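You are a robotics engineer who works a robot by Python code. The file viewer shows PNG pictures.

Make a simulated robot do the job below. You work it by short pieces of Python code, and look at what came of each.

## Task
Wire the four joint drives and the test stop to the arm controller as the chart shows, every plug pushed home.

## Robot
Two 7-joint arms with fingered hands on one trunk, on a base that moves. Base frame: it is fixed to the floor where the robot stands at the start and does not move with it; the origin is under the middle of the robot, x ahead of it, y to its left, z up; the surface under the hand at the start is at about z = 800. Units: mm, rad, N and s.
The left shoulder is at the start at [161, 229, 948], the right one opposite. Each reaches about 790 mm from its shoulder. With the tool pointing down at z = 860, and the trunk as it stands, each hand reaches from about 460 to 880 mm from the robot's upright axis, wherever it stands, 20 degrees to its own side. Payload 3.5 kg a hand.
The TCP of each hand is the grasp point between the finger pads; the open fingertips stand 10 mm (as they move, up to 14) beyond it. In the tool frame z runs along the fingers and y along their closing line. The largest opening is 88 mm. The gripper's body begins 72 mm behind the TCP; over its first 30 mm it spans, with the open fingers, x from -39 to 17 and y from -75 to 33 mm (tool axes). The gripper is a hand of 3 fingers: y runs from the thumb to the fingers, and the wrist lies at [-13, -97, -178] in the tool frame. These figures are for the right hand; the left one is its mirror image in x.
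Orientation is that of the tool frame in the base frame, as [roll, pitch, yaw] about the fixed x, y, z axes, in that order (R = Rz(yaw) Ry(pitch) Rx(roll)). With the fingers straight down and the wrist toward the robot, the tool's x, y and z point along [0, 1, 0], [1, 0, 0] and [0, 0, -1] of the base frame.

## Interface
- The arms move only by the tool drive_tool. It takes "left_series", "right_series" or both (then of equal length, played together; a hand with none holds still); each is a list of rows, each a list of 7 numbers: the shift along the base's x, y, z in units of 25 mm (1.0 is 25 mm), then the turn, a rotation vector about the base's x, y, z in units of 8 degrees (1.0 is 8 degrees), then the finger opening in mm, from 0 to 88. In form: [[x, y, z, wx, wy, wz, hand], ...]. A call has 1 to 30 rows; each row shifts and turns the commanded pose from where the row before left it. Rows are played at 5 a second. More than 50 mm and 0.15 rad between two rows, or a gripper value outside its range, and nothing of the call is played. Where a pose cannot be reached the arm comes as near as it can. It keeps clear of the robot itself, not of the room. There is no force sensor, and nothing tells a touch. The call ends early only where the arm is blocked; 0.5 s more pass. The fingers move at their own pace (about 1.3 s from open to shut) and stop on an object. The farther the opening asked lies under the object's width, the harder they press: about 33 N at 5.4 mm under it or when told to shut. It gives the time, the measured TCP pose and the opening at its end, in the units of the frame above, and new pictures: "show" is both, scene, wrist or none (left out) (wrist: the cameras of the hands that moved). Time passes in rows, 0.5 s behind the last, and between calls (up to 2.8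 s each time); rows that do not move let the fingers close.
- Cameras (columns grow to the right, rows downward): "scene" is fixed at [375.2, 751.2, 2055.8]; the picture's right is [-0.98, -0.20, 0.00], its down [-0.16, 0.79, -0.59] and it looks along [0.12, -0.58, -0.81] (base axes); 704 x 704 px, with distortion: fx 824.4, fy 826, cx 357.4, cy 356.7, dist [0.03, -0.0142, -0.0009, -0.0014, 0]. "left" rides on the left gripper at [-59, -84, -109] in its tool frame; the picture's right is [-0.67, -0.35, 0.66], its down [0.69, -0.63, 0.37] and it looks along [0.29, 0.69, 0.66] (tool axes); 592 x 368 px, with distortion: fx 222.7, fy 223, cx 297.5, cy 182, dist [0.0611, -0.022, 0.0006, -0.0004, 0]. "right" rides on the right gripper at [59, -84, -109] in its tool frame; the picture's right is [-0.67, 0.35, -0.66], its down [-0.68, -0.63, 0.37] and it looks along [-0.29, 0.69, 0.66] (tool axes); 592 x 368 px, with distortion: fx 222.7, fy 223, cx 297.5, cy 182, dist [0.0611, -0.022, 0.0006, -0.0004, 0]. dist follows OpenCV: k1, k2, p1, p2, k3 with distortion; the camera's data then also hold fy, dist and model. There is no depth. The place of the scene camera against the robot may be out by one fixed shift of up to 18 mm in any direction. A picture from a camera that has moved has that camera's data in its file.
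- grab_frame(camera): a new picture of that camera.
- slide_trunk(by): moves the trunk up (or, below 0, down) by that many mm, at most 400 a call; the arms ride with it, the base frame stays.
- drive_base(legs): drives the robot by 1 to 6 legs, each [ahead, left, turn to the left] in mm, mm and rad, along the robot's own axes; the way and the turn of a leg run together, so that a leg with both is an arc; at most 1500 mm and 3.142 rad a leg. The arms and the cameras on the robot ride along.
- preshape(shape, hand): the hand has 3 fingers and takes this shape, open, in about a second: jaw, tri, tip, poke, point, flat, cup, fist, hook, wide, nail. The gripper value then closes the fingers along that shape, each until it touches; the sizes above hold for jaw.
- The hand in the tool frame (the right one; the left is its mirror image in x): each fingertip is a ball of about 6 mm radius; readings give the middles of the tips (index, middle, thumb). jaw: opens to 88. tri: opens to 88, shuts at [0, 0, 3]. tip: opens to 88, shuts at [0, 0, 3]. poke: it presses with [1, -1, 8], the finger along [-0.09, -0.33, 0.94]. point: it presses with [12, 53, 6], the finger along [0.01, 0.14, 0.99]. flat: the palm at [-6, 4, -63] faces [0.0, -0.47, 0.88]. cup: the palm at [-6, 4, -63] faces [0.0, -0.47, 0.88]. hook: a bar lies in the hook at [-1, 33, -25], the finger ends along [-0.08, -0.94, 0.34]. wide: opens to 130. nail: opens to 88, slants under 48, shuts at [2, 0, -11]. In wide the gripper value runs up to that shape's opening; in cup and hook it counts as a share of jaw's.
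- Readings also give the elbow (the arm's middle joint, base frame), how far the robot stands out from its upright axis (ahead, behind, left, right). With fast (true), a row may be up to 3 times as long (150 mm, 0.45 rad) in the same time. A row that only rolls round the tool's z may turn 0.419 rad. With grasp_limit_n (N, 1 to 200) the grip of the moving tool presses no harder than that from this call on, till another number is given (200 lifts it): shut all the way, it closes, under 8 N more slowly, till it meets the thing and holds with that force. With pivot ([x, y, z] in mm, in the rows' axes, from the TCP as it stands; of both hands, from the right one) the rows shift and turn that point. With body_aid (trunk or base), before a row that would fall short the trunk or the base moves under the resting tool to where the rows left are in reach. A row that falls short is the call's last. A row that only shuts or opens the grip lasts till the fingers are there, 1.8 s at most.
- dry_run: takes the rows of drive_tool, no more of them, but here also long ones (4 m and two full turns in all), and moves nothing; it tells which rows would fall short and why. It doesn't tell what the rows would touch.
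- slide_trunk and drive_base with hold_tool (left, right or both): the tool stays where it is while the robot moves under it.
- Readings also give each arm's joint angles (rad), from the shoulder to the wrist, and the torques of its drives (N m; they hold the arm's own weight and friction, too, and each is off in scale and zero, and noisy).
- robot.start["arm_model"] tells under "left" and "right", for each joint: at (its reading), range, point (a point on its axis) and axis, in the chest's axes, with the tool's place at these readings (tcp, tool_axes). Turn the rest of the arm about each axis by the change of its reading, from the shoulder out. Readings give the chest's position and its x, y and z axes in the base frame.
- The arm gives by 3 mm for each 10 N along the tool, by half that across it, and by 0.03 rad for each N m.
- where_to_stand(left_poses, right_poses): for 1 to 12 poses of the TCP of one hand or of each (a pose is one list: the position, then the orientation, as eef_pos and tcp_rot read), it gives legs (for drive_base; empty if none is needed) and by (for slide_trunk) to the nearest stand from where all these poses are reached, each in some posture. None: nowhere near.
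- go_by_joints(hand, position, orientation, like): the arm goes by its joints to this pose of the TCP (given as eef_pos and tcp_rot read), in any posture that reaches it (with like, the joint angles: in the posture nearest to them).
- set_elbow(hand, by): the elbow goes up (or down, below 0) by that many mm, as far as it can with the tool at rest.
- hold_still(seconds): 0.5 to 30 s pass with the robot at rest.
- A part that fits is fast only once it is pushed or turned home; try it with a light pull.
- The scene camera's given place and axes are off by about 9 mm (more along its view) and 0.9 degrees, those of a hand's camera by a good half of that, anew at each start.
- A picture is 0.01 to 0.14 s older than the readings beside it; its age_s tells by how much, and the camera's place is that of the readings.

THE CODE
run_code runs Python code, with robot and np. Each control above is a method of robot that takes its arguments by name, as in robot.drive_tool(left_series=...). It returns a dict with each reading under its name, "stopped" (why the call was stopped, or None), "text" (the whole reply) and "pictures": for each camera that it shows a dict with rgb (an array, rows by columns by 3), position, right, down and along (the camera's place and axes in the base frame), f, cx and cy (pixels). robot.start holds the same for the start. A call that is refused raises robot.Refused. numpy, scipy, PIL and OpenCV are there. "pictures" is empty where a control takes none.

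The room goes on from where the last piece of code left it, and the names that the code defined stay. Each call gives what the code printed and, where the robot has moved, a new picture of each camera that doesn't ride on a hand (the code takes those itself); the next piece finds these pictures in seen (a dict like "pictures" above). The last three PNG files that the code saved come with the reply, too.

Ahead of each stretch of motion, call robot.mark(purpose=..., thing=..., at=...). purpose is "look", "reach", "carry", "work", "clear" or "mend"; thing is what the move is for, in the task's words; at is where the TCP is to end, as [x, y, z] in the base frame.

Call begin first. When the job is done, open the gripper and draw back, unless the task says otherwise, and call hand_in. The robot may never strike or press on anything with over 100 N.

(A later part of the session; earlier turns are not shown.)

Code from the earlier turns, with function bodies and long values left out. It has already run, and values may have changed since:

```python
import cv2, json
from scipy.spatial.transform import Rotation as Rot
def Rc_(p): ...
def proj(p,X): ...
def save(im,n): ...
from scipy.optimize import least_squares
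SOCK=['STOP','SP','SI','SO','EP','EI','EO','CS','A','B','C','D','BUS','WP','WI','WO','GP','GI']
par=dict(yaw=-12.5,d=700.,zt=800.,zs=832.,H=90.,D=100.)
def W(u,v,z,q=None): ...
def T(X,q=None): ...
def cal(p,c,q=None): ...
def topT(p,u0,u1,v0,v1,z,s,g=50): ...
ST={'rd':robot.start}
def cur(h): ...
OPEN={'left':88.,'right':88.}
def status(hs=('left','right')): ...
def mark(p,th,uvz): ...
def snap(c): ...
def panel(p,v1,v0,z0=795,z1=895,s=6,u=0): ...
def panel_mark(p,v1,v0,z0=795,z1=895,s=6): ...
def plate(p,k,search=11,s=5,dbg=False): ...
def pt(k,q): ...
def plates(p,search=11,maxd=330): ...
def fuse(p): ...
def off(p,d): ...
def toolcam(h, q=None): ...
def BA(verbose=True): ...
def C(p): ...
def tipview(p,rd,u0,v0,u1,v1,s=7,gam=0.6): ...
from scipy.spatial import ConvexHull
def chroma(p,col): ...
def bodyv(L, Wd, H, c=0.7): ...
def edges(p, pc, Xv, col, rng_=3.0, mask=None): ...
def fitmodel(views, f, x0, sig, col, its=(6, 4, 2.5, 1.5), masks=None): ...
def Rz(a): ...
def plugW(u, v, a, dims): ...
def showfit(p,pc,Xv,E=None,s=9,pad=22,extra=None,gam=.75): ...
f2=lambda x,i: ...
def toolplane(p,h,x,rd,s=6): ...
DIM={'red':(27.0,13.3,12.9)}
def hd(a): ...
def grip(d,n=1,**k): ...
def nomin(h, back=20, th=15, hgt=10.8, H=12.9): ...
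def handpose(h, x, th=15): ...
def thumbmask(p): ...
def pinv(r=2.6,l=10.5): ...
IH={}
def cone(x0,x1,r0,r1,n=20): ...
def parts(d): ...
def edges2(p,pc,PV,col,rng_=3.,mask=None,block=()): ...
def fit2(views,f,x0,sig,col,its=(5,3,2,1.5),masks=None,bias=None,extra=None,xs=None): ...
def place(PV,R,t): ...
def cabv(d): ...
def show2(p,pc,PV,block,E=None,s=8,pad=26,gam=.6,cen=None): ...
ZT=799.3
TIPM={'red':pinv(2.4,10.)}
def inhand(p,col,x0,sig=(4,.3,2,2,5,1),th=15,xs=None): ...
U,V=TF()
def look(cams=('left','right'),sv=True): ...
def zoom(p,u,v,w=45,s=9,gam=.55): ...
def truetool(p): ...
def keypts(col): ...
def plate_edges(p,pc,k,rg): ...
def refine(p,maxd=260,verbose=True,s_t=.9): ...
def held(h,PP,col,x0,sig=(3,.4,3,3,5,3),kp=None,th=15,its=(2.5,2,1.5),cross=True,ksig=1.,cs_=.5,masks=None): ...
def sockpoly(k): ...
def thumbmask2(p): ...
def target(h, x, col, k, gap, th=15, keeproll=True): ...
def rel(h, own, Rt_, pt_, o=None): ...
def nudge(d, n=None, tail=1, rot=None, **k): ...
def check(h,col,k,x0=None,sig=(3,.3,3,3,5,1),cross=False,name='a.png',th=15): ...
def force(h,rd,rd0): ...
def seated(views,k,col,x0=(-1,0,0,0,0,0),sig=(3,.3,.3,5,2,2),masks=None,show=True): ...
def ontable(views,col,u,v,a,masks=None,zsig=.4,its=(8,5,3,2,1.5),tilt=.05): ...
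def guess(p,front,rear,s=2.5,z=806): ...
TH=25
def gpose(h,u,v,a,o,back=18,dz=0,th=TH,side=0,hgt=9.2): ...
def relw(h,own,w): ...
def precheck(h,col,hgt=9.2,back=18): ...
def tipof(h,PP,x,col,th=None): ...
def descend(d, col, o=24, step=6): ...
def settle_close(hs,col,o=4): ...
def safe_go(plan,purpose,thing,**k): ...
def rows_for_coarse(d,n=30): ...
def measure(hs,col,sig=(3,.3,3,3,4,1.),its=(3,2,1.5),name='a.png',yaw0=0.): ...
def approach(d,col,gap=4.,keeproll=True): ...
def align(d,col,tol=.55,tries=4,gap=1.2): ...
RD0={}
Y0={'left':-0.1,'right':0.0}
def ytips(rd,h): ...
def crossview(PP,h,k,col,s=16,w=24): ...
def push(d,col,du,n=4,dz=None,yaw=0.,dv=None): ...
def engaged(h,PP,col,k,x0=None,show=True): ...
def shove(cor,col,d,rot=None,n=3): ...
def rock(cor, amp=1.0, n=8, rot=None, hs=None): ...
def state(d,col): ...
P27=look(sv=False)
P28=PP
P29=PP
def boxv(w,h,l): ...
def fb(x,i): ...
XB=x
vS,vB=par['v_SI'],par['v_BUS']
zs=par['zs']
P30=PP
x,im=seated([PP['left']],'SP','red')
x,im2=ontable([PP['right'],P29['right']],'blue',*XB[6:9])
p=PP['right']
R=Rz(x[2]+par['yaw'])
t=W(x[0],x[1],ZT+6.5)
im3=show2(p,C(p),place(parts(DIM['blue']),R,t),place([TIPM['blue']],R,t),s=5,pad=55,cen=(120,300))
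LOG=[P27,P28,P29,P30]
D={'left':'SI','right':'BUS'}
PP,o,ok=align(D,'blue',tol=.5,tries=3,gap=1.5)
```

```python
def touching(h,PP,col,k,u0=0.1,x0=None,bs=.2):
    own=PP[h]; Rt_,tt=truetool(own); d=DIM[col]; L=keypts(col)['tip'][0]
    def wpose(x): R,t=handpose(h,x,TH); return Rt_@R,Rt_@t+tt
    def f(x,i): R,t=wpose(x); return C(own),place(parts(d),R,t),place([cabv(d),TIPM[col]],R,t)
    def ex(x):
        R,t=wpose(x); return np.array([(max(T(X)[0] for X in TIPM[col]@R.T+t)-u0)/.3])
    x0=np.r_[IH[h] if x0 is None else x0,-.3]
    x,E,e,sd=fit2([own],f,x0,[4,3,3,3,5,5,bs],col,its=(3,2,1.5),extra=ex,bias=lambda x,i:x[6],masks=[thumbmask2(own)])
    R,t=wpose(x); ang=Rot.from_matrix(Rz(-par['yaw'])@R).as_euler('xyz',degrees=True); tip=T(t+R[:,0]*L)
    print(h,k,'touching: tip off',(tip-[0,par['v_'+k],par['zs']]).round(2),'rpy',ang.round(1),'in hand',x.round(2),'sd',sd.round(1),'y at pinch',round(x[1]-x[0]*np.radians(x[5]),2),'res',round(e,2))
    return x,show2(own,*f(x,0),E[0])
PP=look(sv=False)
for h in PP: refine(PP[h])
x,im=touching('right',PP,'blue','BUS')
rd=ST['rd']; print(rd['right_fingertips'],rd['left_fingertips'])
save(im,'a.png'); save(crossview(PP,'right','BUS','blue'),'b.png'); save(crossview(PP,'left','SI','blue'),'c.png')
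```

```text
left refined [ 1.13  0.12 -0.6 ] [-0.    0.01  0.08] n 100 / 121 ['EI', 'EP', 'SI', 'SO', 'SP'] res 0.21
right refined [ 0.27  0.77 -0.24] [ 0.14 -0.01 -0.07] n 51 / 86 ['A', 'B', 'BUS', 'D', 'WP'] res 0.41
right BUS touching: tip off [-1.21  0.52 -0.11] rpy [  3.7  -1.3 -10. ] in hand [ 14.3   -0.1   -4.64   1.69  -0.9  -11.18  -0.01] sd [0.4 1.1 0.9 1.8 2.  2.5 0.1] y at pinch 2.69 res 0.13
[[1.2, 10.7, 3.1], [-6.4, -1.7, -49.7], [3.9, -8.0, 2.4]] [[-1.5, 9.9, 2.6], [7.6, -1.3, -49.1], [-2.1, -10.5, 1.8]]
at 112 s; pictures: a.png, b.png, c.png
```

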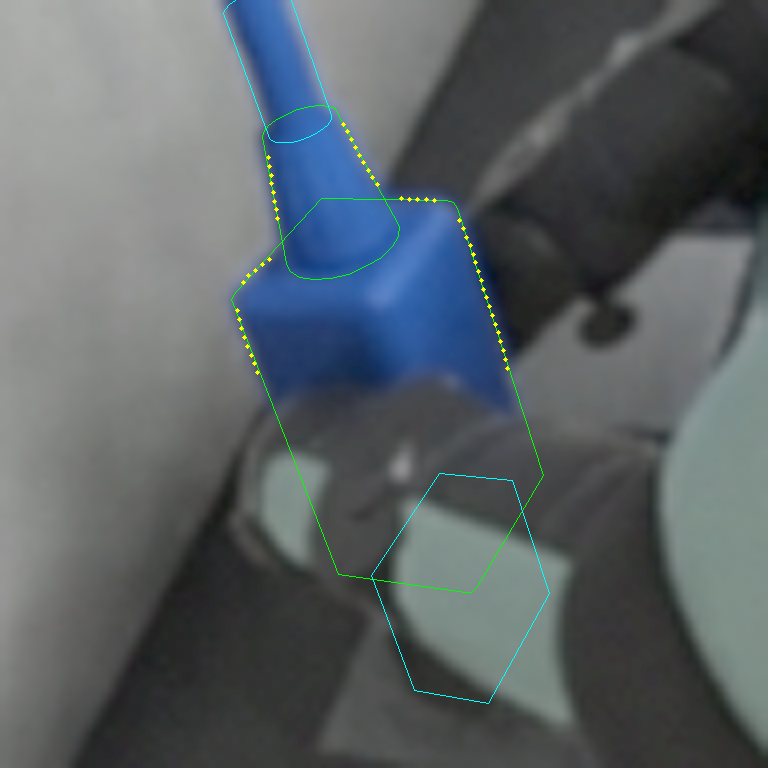

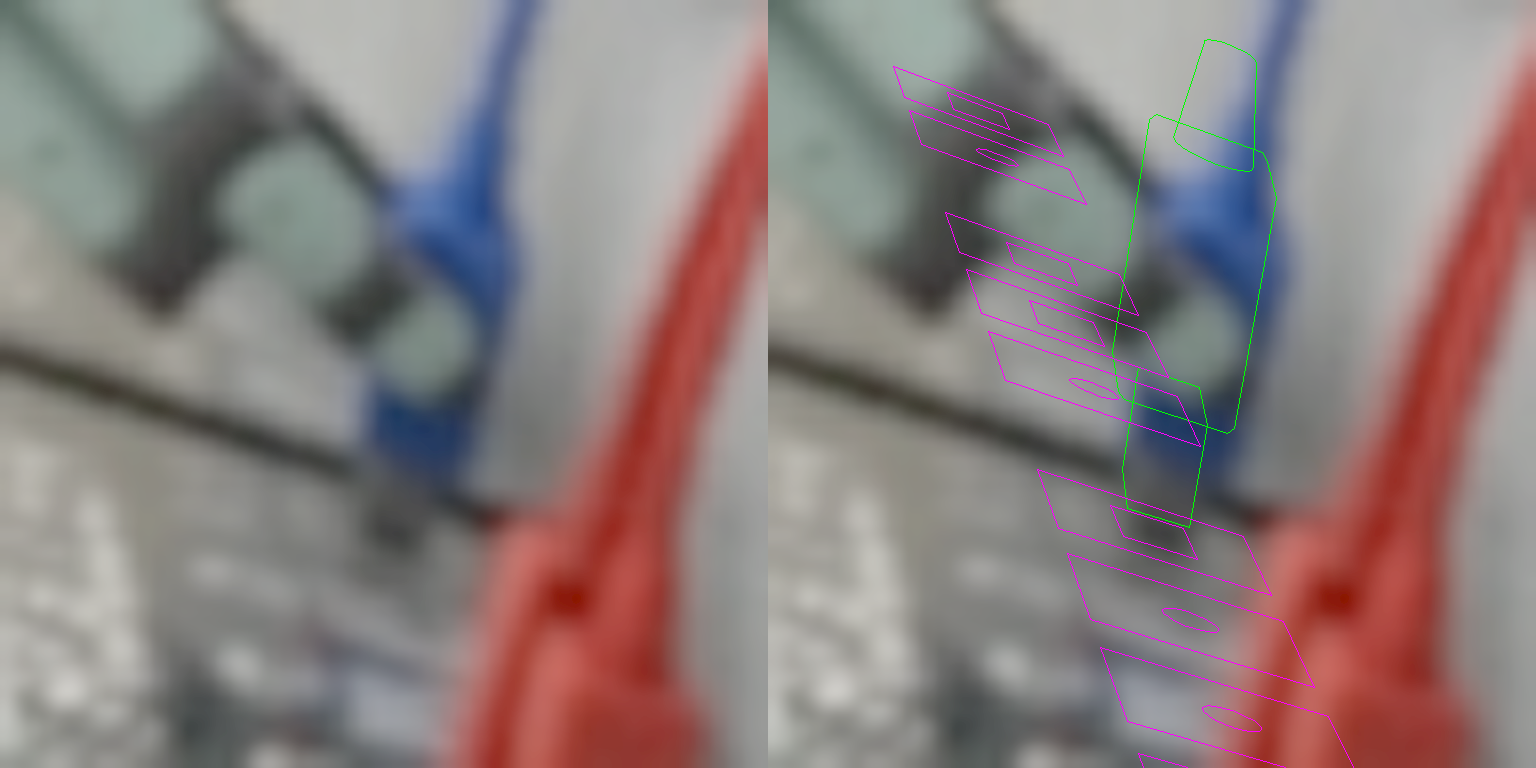

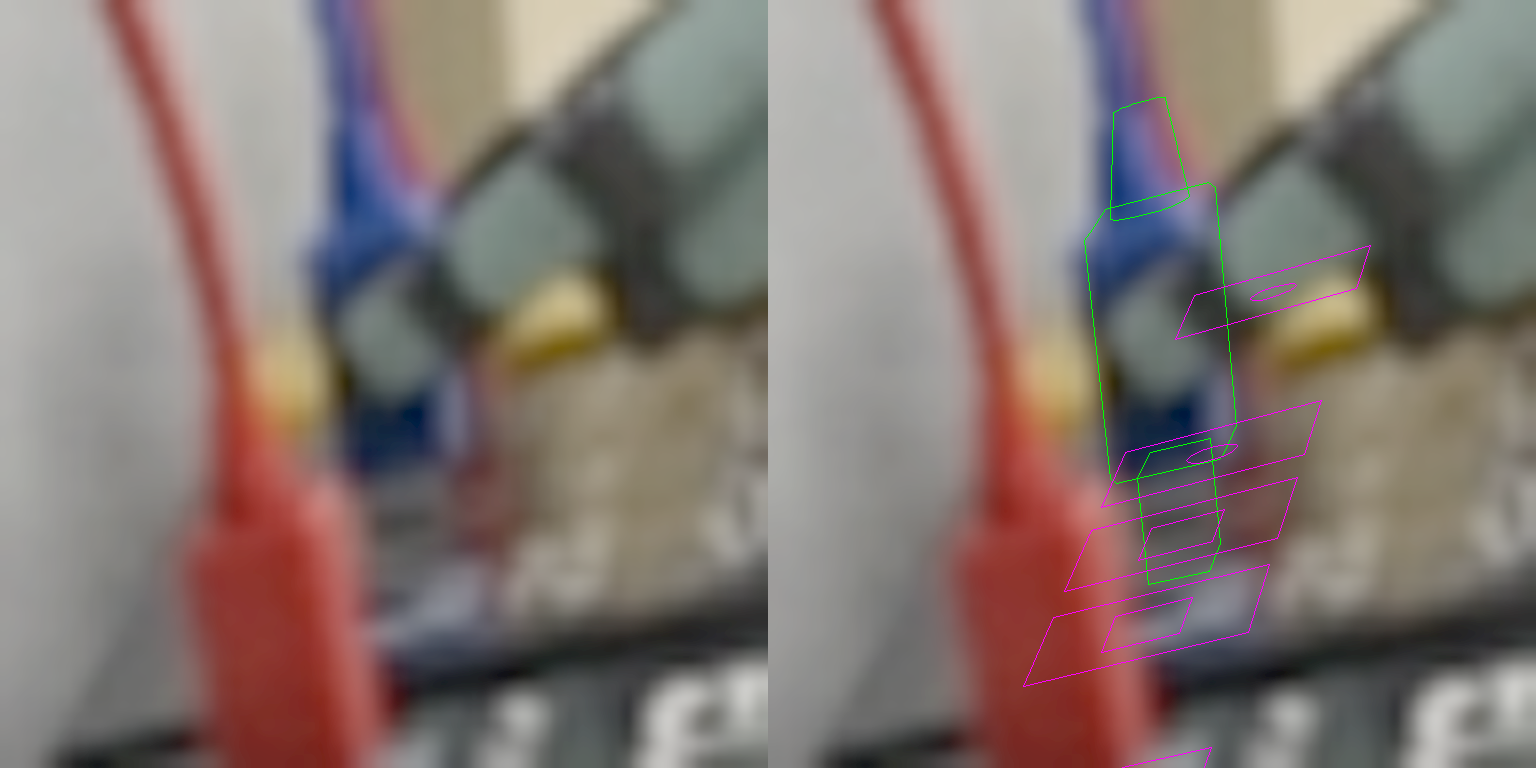

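```python
def overlay(p,polys,cen,w=40,s=12,gam=.55):
    pc=C(p); c=proj(pc,W(*cen)); u0,v0=max(int(c[0]-w),0),max(int(c[1]-w),0); im=zoom(p,c[0],c[1],w,s,gam); raw=im.copy()
    tr=lambda a:np.round((np.array(a)-[u0,v0]+.5)*s-.5).astype(np.int32)
    for X,cl,hull in polys:
        w_=proj(pc,X); cv2.polylines(im,[tr(w_[ConvexHull(w_).vertices] if hull else w_)],True,cl,1)
    return np.hstack([raw,im])
def plugpolys(k,col,u=-1.5): return [(X,(0,255,0),True) for X in place(parts(DIM[col]),Rz(par['yaw']),W(u,par['v_'+k],par['zs']))]
def sockp(ks): return [(q,(255,0,255),False) for k in ks for q in sockpoly(k)]
def tipp(p):
    R,t=truetool(p); a=np.random.RandomState(0).randn(300,3); a/=np.linalg.norm(a,axis=1)[:,None]
    return [(t+R@np.array(p['rd'][p['cam']+'_fingertips'][i])+6*a,(0,255,255),True) for i in (0,2)]
box=np.array([W(0,v,z) for v,z in ((37,799.3),(-175,799.3),(-175,886),(37,886))])
save(overlay(PP['left'],sockp(['CS','A','B','C','D','BUS'])+plugpolys('A','red')+plugpolys('B','red')+tipp(PP['right'])+[(box,(255,255,0),False)],(-10,-80,836),w=36,s=11),'a.png')
save(overlay(PP['right'],sockp(['CS','A','B','C','D','BUS'])+tipp(PP['right']),(-10,-140,836),w=66,s=6),'b.png')
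print(T(truetool(PP['right'])[1]),T(cur('right')[1]), PP['right'].get('age_s'),PP['left'].get('age_s'))
```

```text
[ -27.39 -152.7   839.16] [ -26.28 -153.36  839.2 ] 0.032 0.022
at 112 s; pictures: a.png, b.png
```

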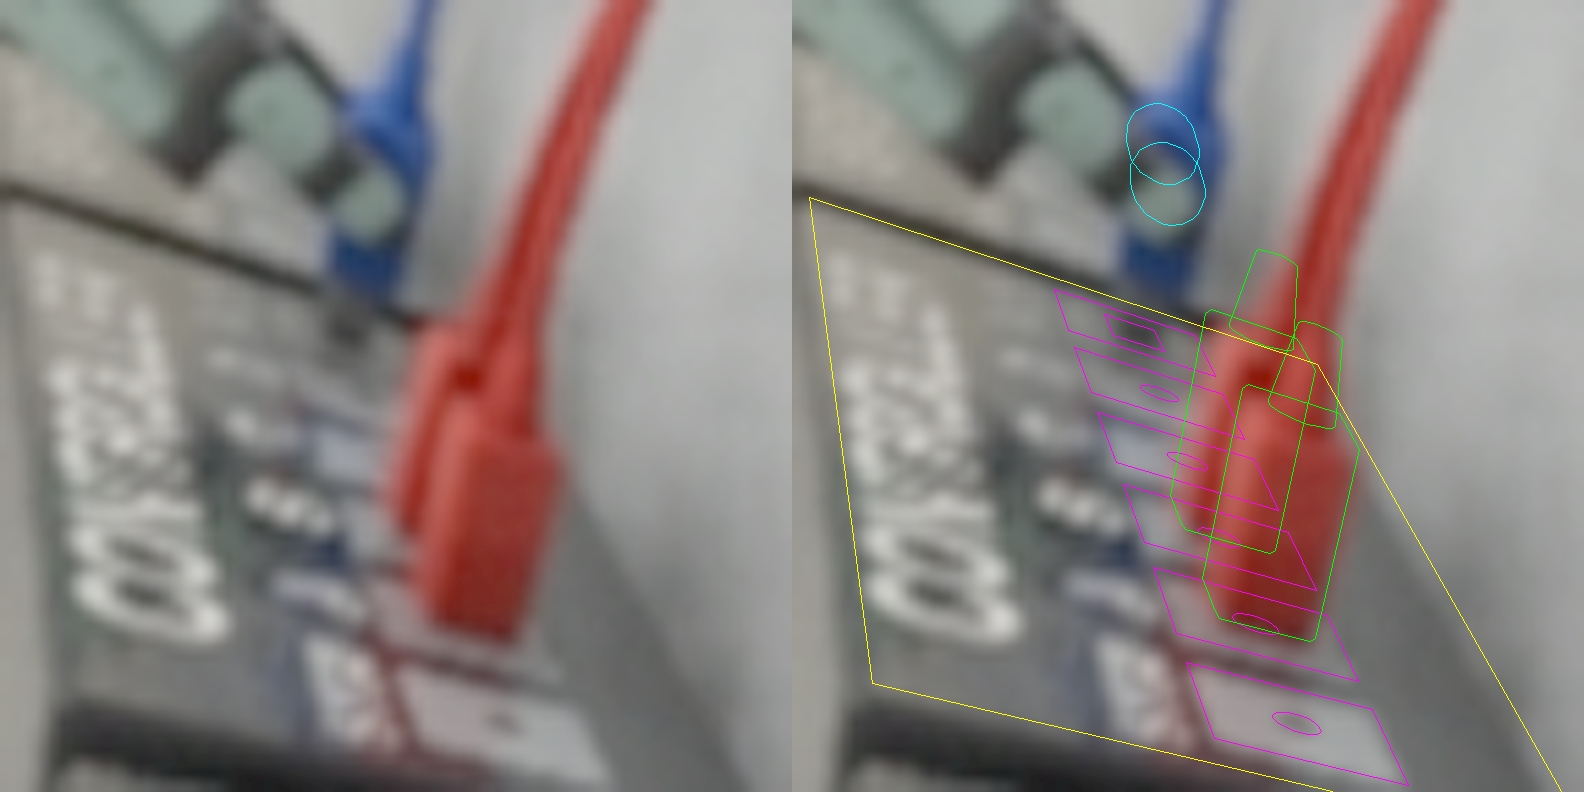

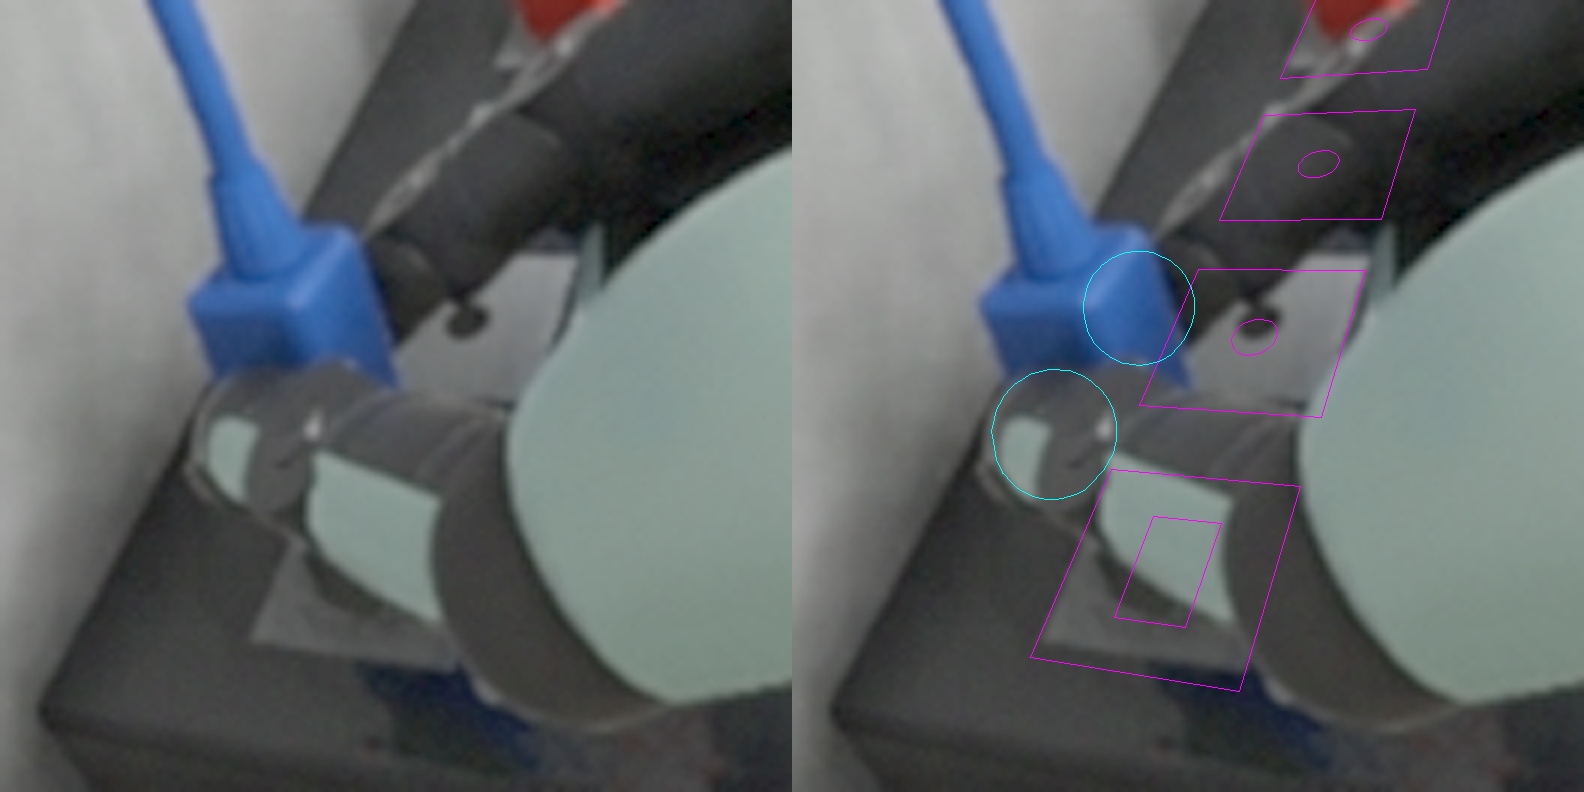

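```python
r=robot.grab_frame(camera='right'); print([k for k in r if k!='text']); print(r['text'][:1500])
print(T(PP['right']['raw'][0]),T(PP['right']['position']),T(r['pictures']['right']['position']))
```

```text
['stopped', 'taken', 'pictures']
taken
[-126.19 -241.41  908.6 ] [-124.85 -241.25  908.42] [-126.19 -241.41  908.6 ]
at 112 s; pictures: none, as the robot has not moved
```

```python
def refine1(p,d0,maxd=260,s_t=1.2,s_r=.12):
    p0=cal(p,p['cam']); d=np.r_[d0,0,0,0].astype(float)
    ks=[k for k in SOCK if np.linalg.norm(pt(k,par)-p0['position'])<maxd and -40<proj(p0,pt(k,par))[0]<630 and -40<proj(p0,pt(k,par))[1]<410 and abs((pt(k,par)-p0['position'])@U)>0.3*np.linalg.norm(pt(k,par)-p0['position'])]
    for rg,cs in ((2.5,1.2),(1.8,.6),(1.2,.3)):
        E=[e for k in ks for e in plate_edges(p,off(p0,d),k,rg)]; cnt={}
        for e in E: cnt[e[3:5]]=cnt.get(e[3:5],0)+1
        E=[e for e in E if cnt[e[3:5]]>=4]
        if len(E)<10: return None
        X=np.array([e[0] for e in E]); y=np.array([e[1] for e in E]); n=np.array([e[2] for e in E])
        raw=lambda d:((proj(off(p0,d),X)-y)*n).sum(1)
        s=least_squares(lambda d:np.r_[np.sign(raw(d))*np.sqrt(np.log1p((raw(d)/cs)**2))*cs/.5,d[:3]/s_t,d[3:]/s_r],d); d=s.x
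    r_=raw(d); return np.exp(-(r_/.35)**2).sum()-.7*((d[:3]/s_t)**2).sum(),d,[e for e,x in zip(E,r_) if abs(x)<.6],len(E),np.median(abs(r_))
def refine(p,maxd=260,verbose=True,s_t=1.2):
    p.pop('d',None); p.pop('E',None); o=[refine1(p,s*2.2*p[a],maxd,s_t) for a,s in (('down',0),('down',1),('down',-1),('right',1),('right',-1))]; o=[x for x in o if x]
    if not o: print(p['cam'],'no plates'); return None
    sc,d,E,n,res=max(o,key=lambda x:x[0]); p['d']=d; p['E']=E
    if verbose or res>.3: print(p['cam'],'refined',(T(d[:3]+W(0,0,0))).round(2),d[3:].round(2),'n',len(E),'/',n,sorted({e[3] for e in E}),'res',res.round(2),[round(x[0]) for x in o])
    return d
for h in PP: refine(PP[h])
save(overlay(PP['right'],sockp(['CS','A','B','C','D','BUS'])+tipp(PP['right']),(-10,-140,836),w=66,s=6),'b.png')
ff,ang,im=engaged('right',PP,'blue','BUS'); x,im2=touching('right',PP,'blue','BUS'); save(np.hstack([im,im2]),'a.png')
```

```text
left refined [ 1.11  0.1  -0.57] [0.   0.03 0.09] n 106 / 130 ['EI', 'EP', 'SI', 'SO', 'SP'] res 0.23 [71, 71, 66, 71, 71]
right refined [ 0.14 -1.07 -0.49] [ 0.21  0.   -0.19] n 71 / 86 ['A', 'B', 'BUS', 'D', 'WP'] res 0.23 [30, 30, 49, 30, 30]
right BUS engaged: face u -16.20 (+-0.56) rpy [ 3.9  3.4 -3. ] in hand [11.1 -0.4 -3.7  1.9  4.  -4.3] strain [-1.6 -1.6  0.9] res 0.23 tcp [ -27.4 -154.7  839. ]
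right BUS touching: tip off [-0.97 -0.31 -1.2 ] rpy [ 4.9  0.1 -8.3] in hand [14.5   0.67 -5.27  2.89  0.47 -9.46 -0.  ] sd [0.4 1.1 0.9 1.7 2.  2.5 0.1] y at pinch 3.06 res 0.13
at 112 s; pictures: b.png, a.png
```

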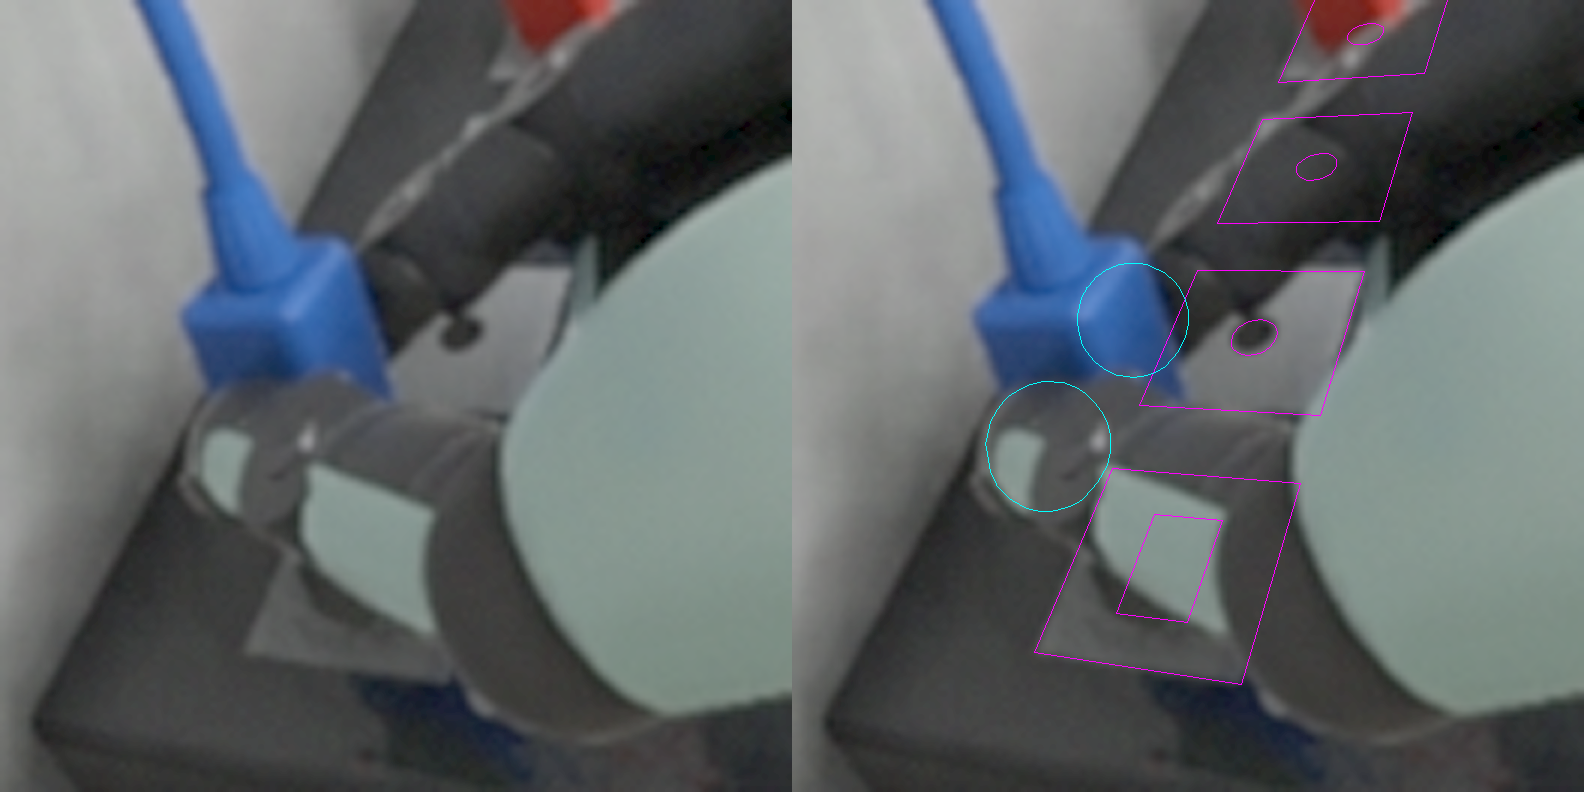

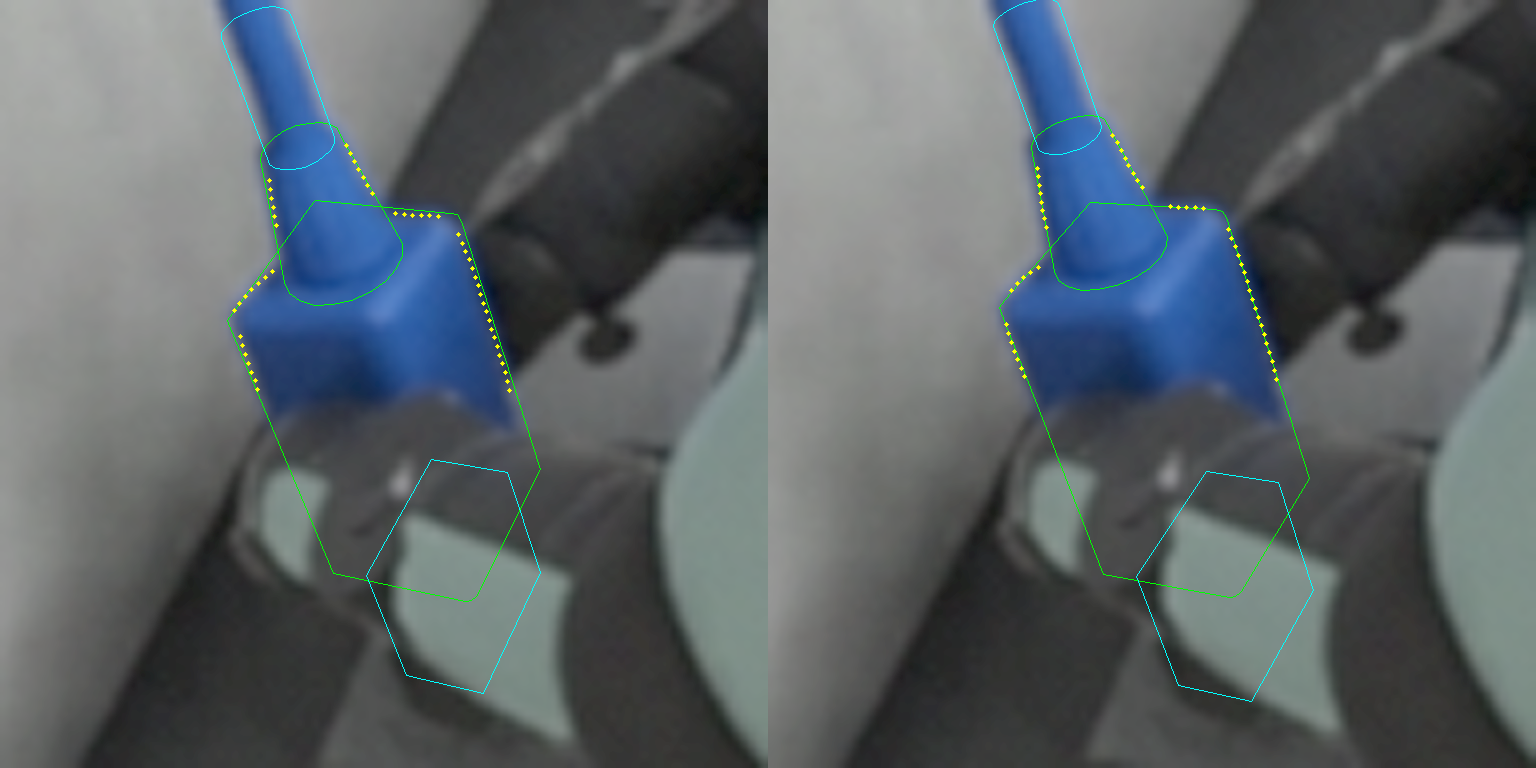

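```python
mark('work','push blue plugs home',(-17,vS,zs+2))
rock({'left':(7,0,0),'right':(-9,0,.5)},amp=.7,n=4,rot={'left':(0,0,-1.),'right':(0,0,-1)},hs=['left'])
s=state({'left':'SI'},'blue')
Y0['right']=1.4; IH['right']=np.array([16,1.4,-4,0,0,0.])
PP,o=measure(('right',),'blue',name='b.png'); print(force('right',ST['rd'],RD0['right']),ST['rd']['right_fingertips'],o['right'][0]-[0,vB,zs])
```

```text
force left [13.2  0.3 -1.3] open 9.5
left SI engaged: face u -6.19 (+-0.51) rpy [-0.8  2.2  2.4] in hand [12.9  1.1 -3.7 -0.8 -0.8  4.7] strain [-0.8  0.9  0.3] res 0.15 tcp [-18.9 245.6 840. ]
right held [16.    1.4  -4.    0.    0.    0.    0.    0.    0.   -0.25 -0.25] sd [3.  0.3 3.  3.  4.  1. ] res nan [0] | tip [  -2.51 -153.87  835.34] rpy [ 2.3 -0.4 -0.1]
[2.7 0.7 0.4] [[1.9, 8.7, 2.6], [-6.4, -1.7, -49.7], [-7.4, -8.4, 1.1]] [-2.51  1.07  0.25]
at 114 s; pictures: scene, a.png, b.png
```

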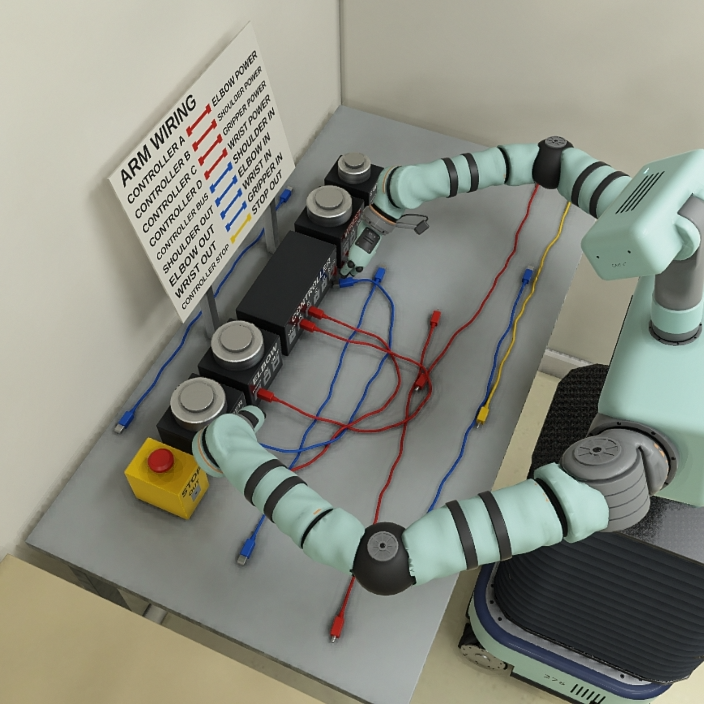

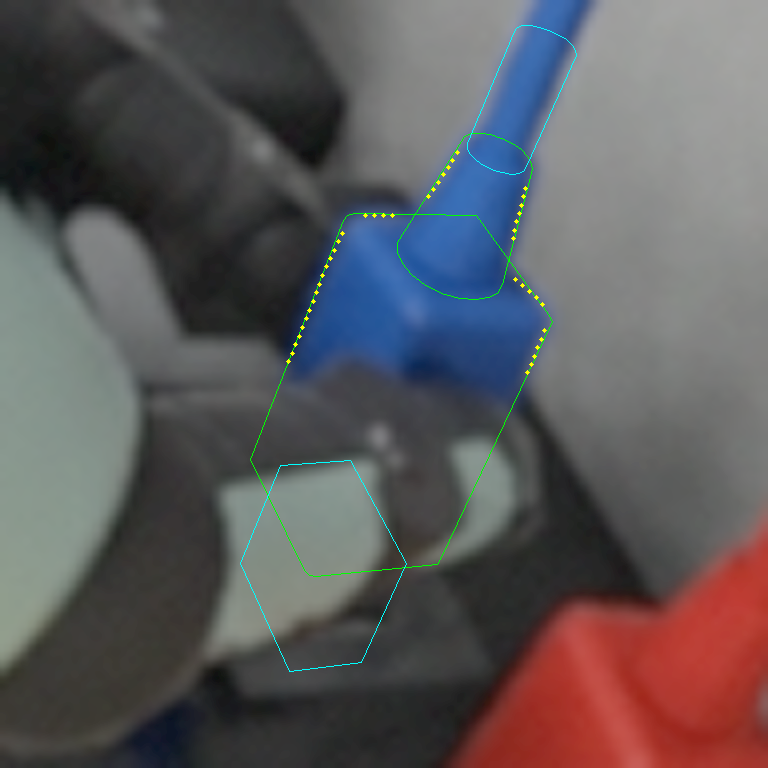

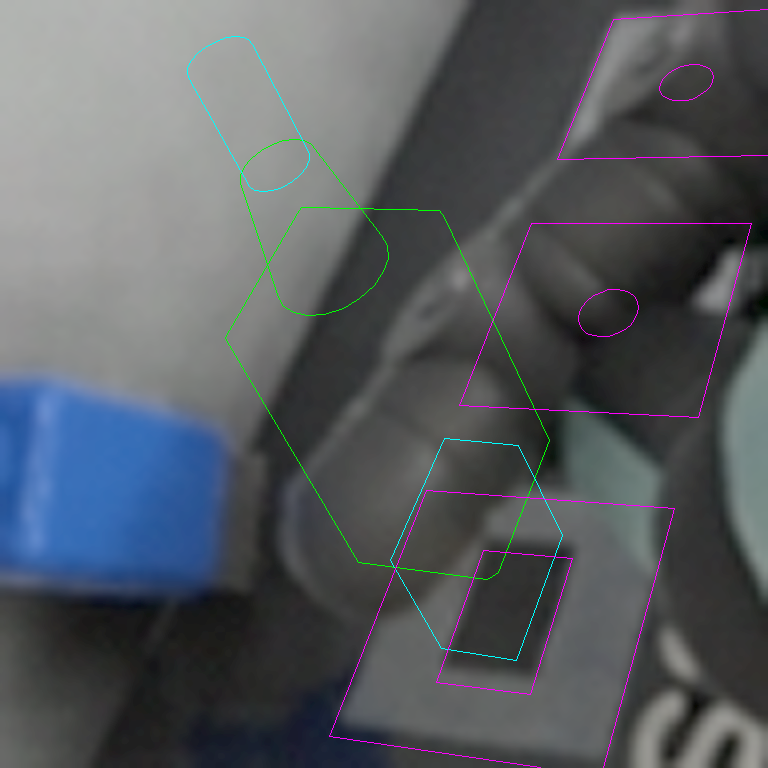

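```python
PP=look(('left','right','scene')); 
for h in ('left','right'): refine(PP[h])
save(topT(C(PP['scene']),-330,30,-350,330,803,2.2),'top.png'); status(); print(ST['rd']['right_gripper_width'],ST['rd']['left_fingertips'])
```

```text
left refined [-0.13 -0.54 -0.18] [-0.08  0.06  0.07] n 94 / 116 ['EI', 'EP', 'SI', 'SO', 'SP'] res 0.21 [67, 67, 67, 67, 67]
right refined [ 1.4   1.66 -1.43] [ 0.17  0.02 -0.1 ] n 90 / 132 ['A', 'B', 'BUS', 'C', 'D', 'WP'] res 0.23 [66, 66, 65, 66, 66]
left T [-17.9 244.7 840.6] open 9.5 elbow [-352.  413. 1033.] q [ 1.33  1.08 -1.03  1.16  2.4  -1.21 -1.25]
right T [ -32.  -156.6  840.5] open 8.5 elbow [-331. -427. 1010.] q [ 1.32  0.95 -1.    1.43  1.97 -0.97 -0.87]
8.5 [[-1.7, 8.6, 2.9], [7.6, -1.3, -49.1], [-4.5, -10.3, 2.1]]
at 114 s; pictures: left.png, right.png, top.png
```

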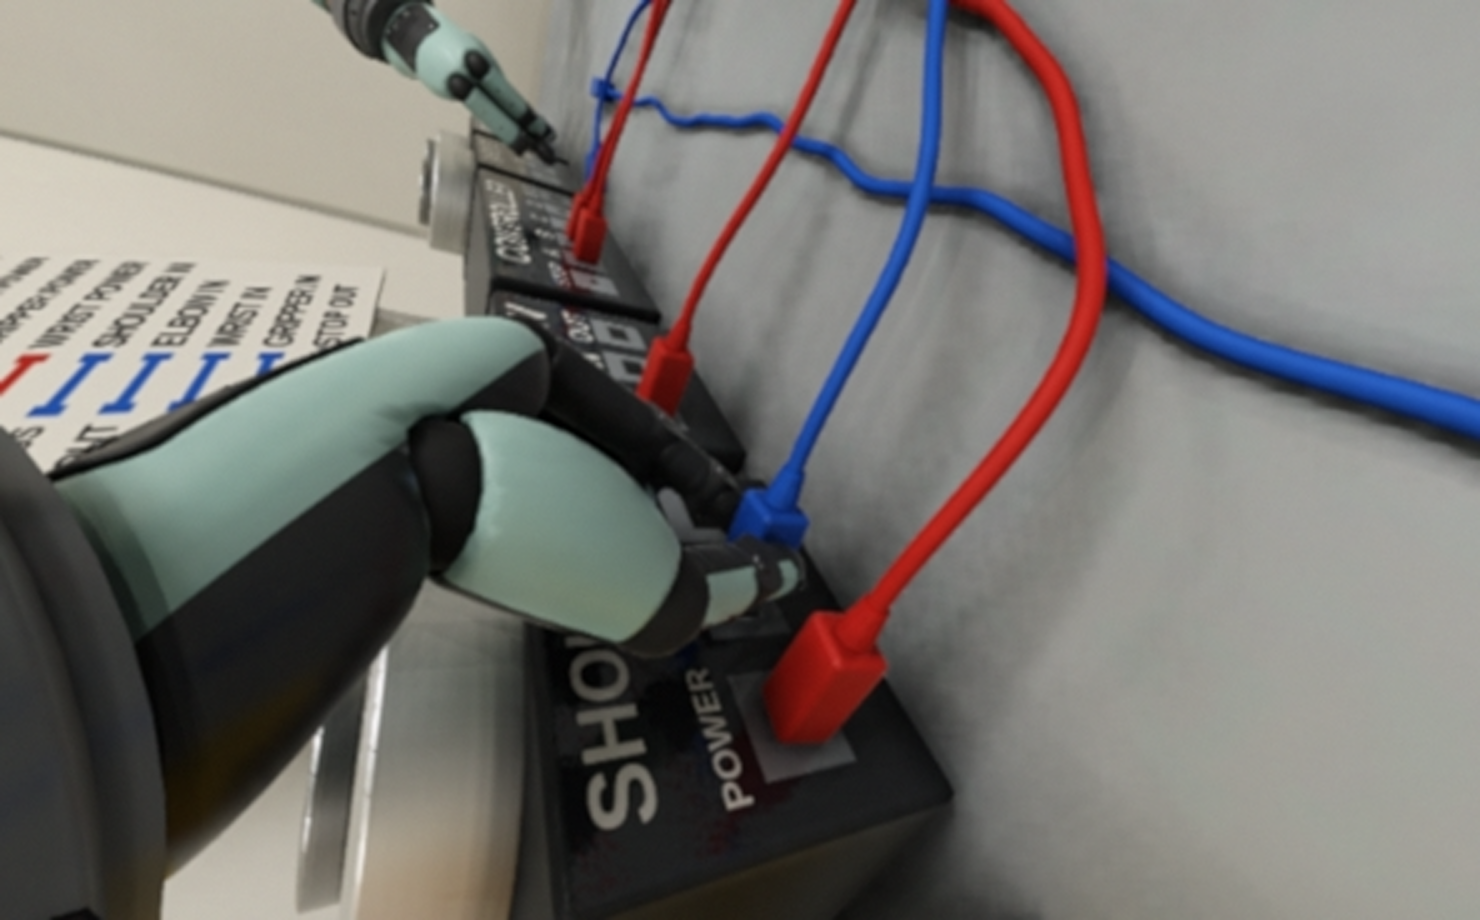

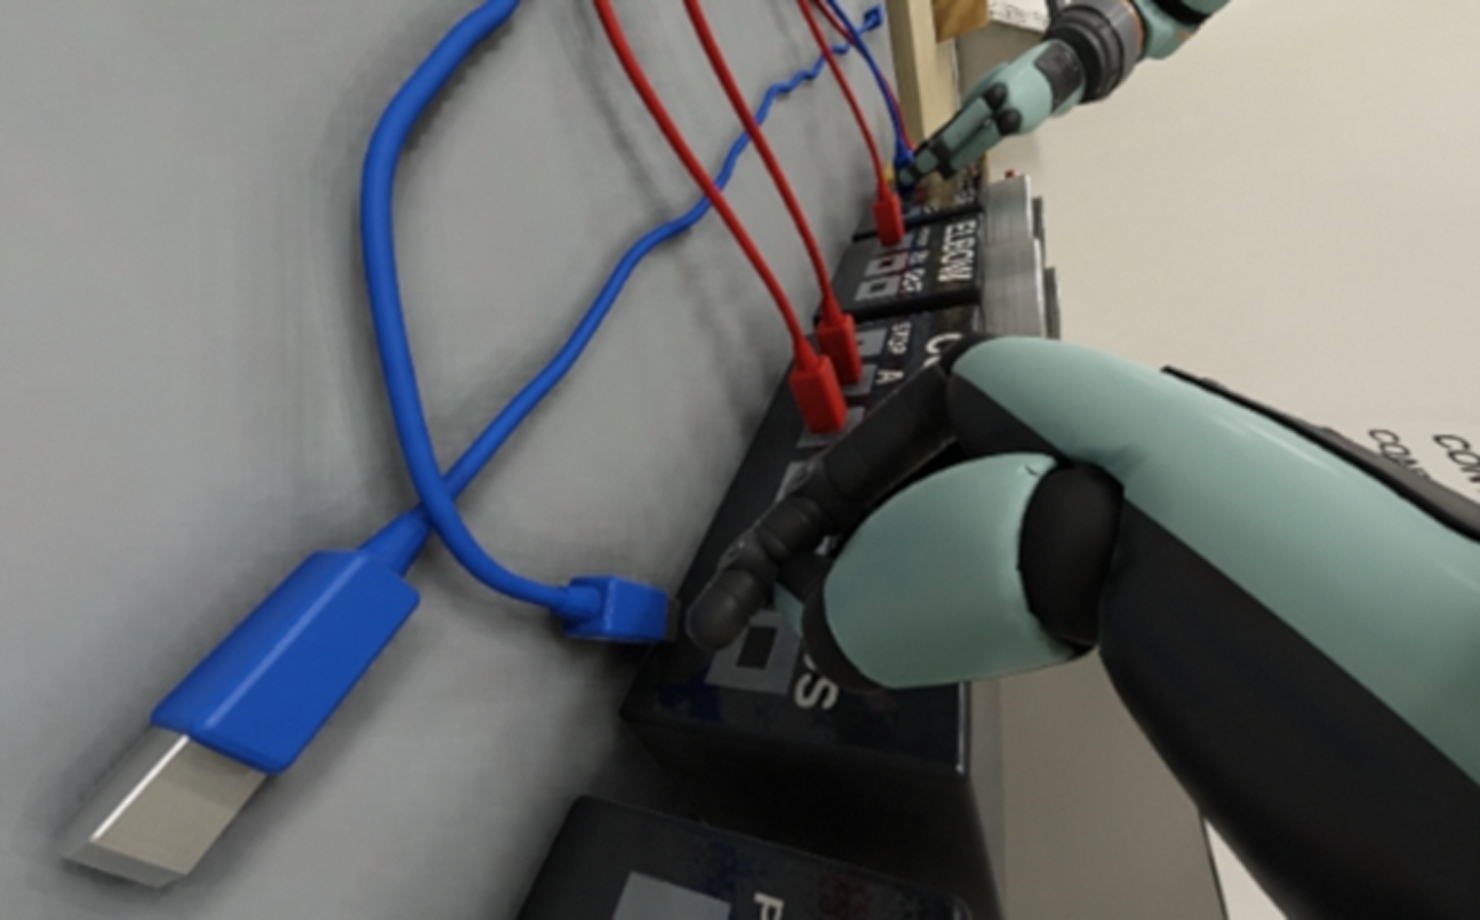

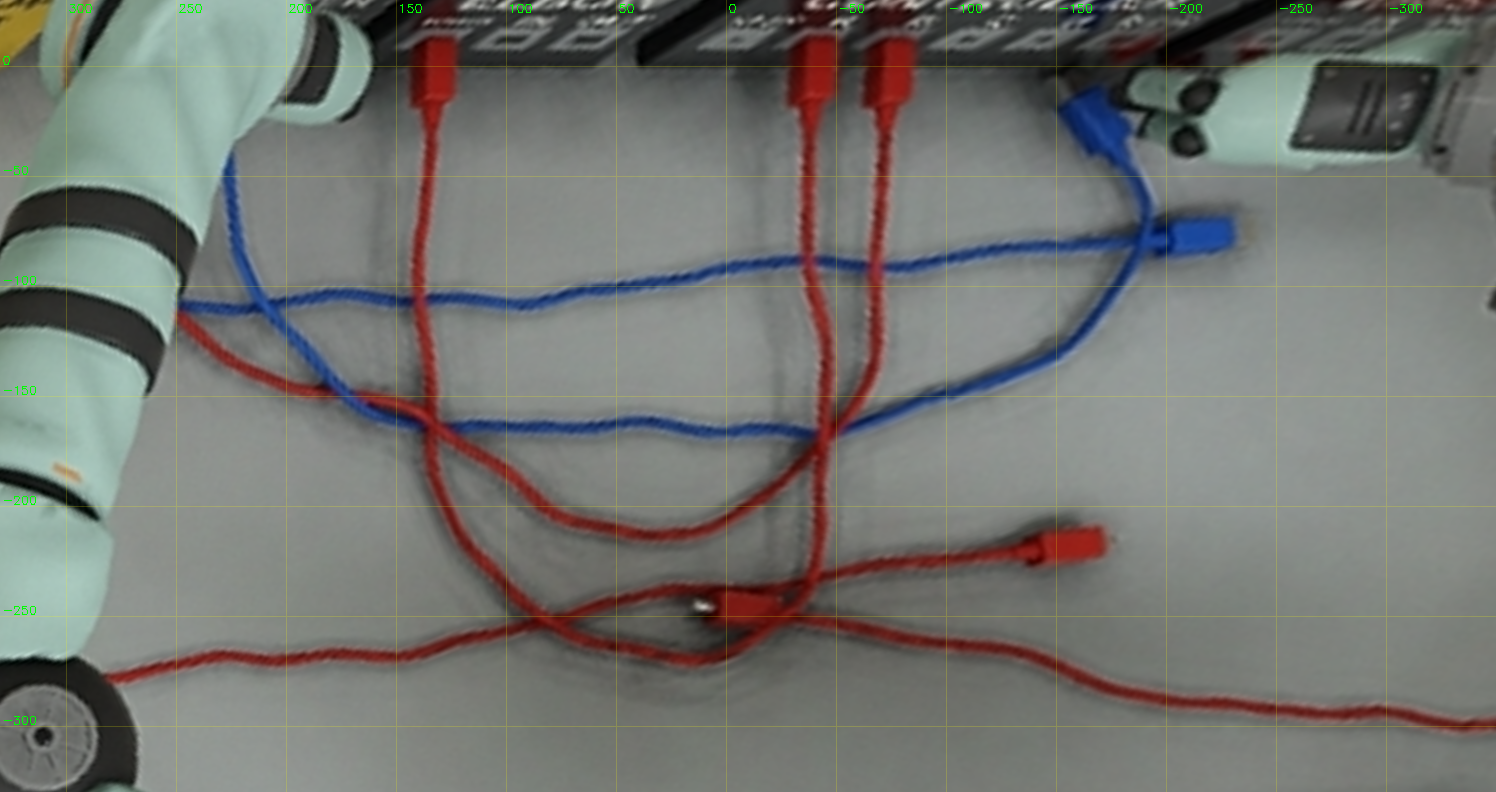

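```python
P31=PP; LOG.append(P31); OPEN['right']=24.
mark('work','push blue plug home in SHOULDER IN',(-15,vS,zs+3))
rock({'left':(5,.8,-.8),'right':(0,0,0)},amp=.9,n=8,rot={'left':(0,0,-3.)},hs=['left'])
s=state({'left':'SI'},'blue'); print(ST['rd']['left_fingertips'],ST['rd']['right_fingertips'])
```

```text
force left [15.1 -0.3 -3.3] open 9.4
left SI engaged: face u -2.12 (+-0.58) rpy [-1.6  3.1 -3.7] in hand [13.2  0.2 -3.4 -1.4  0.   1.4] strain [-0.1  0.4 -0.1] res 0.15 tcp [-15.1 247.8 839.5]
[[-1.1, 10.2, 3.3], [7.6, -1.3, -49.1], [-2.3, -10.4, 2.2]] [[-0.3, 17.8, 3.6], [-8.1, -3.0, -39.9], [-0.3, -19.2, 3.2]]
at 117 s; pictures: scene, a.png
```

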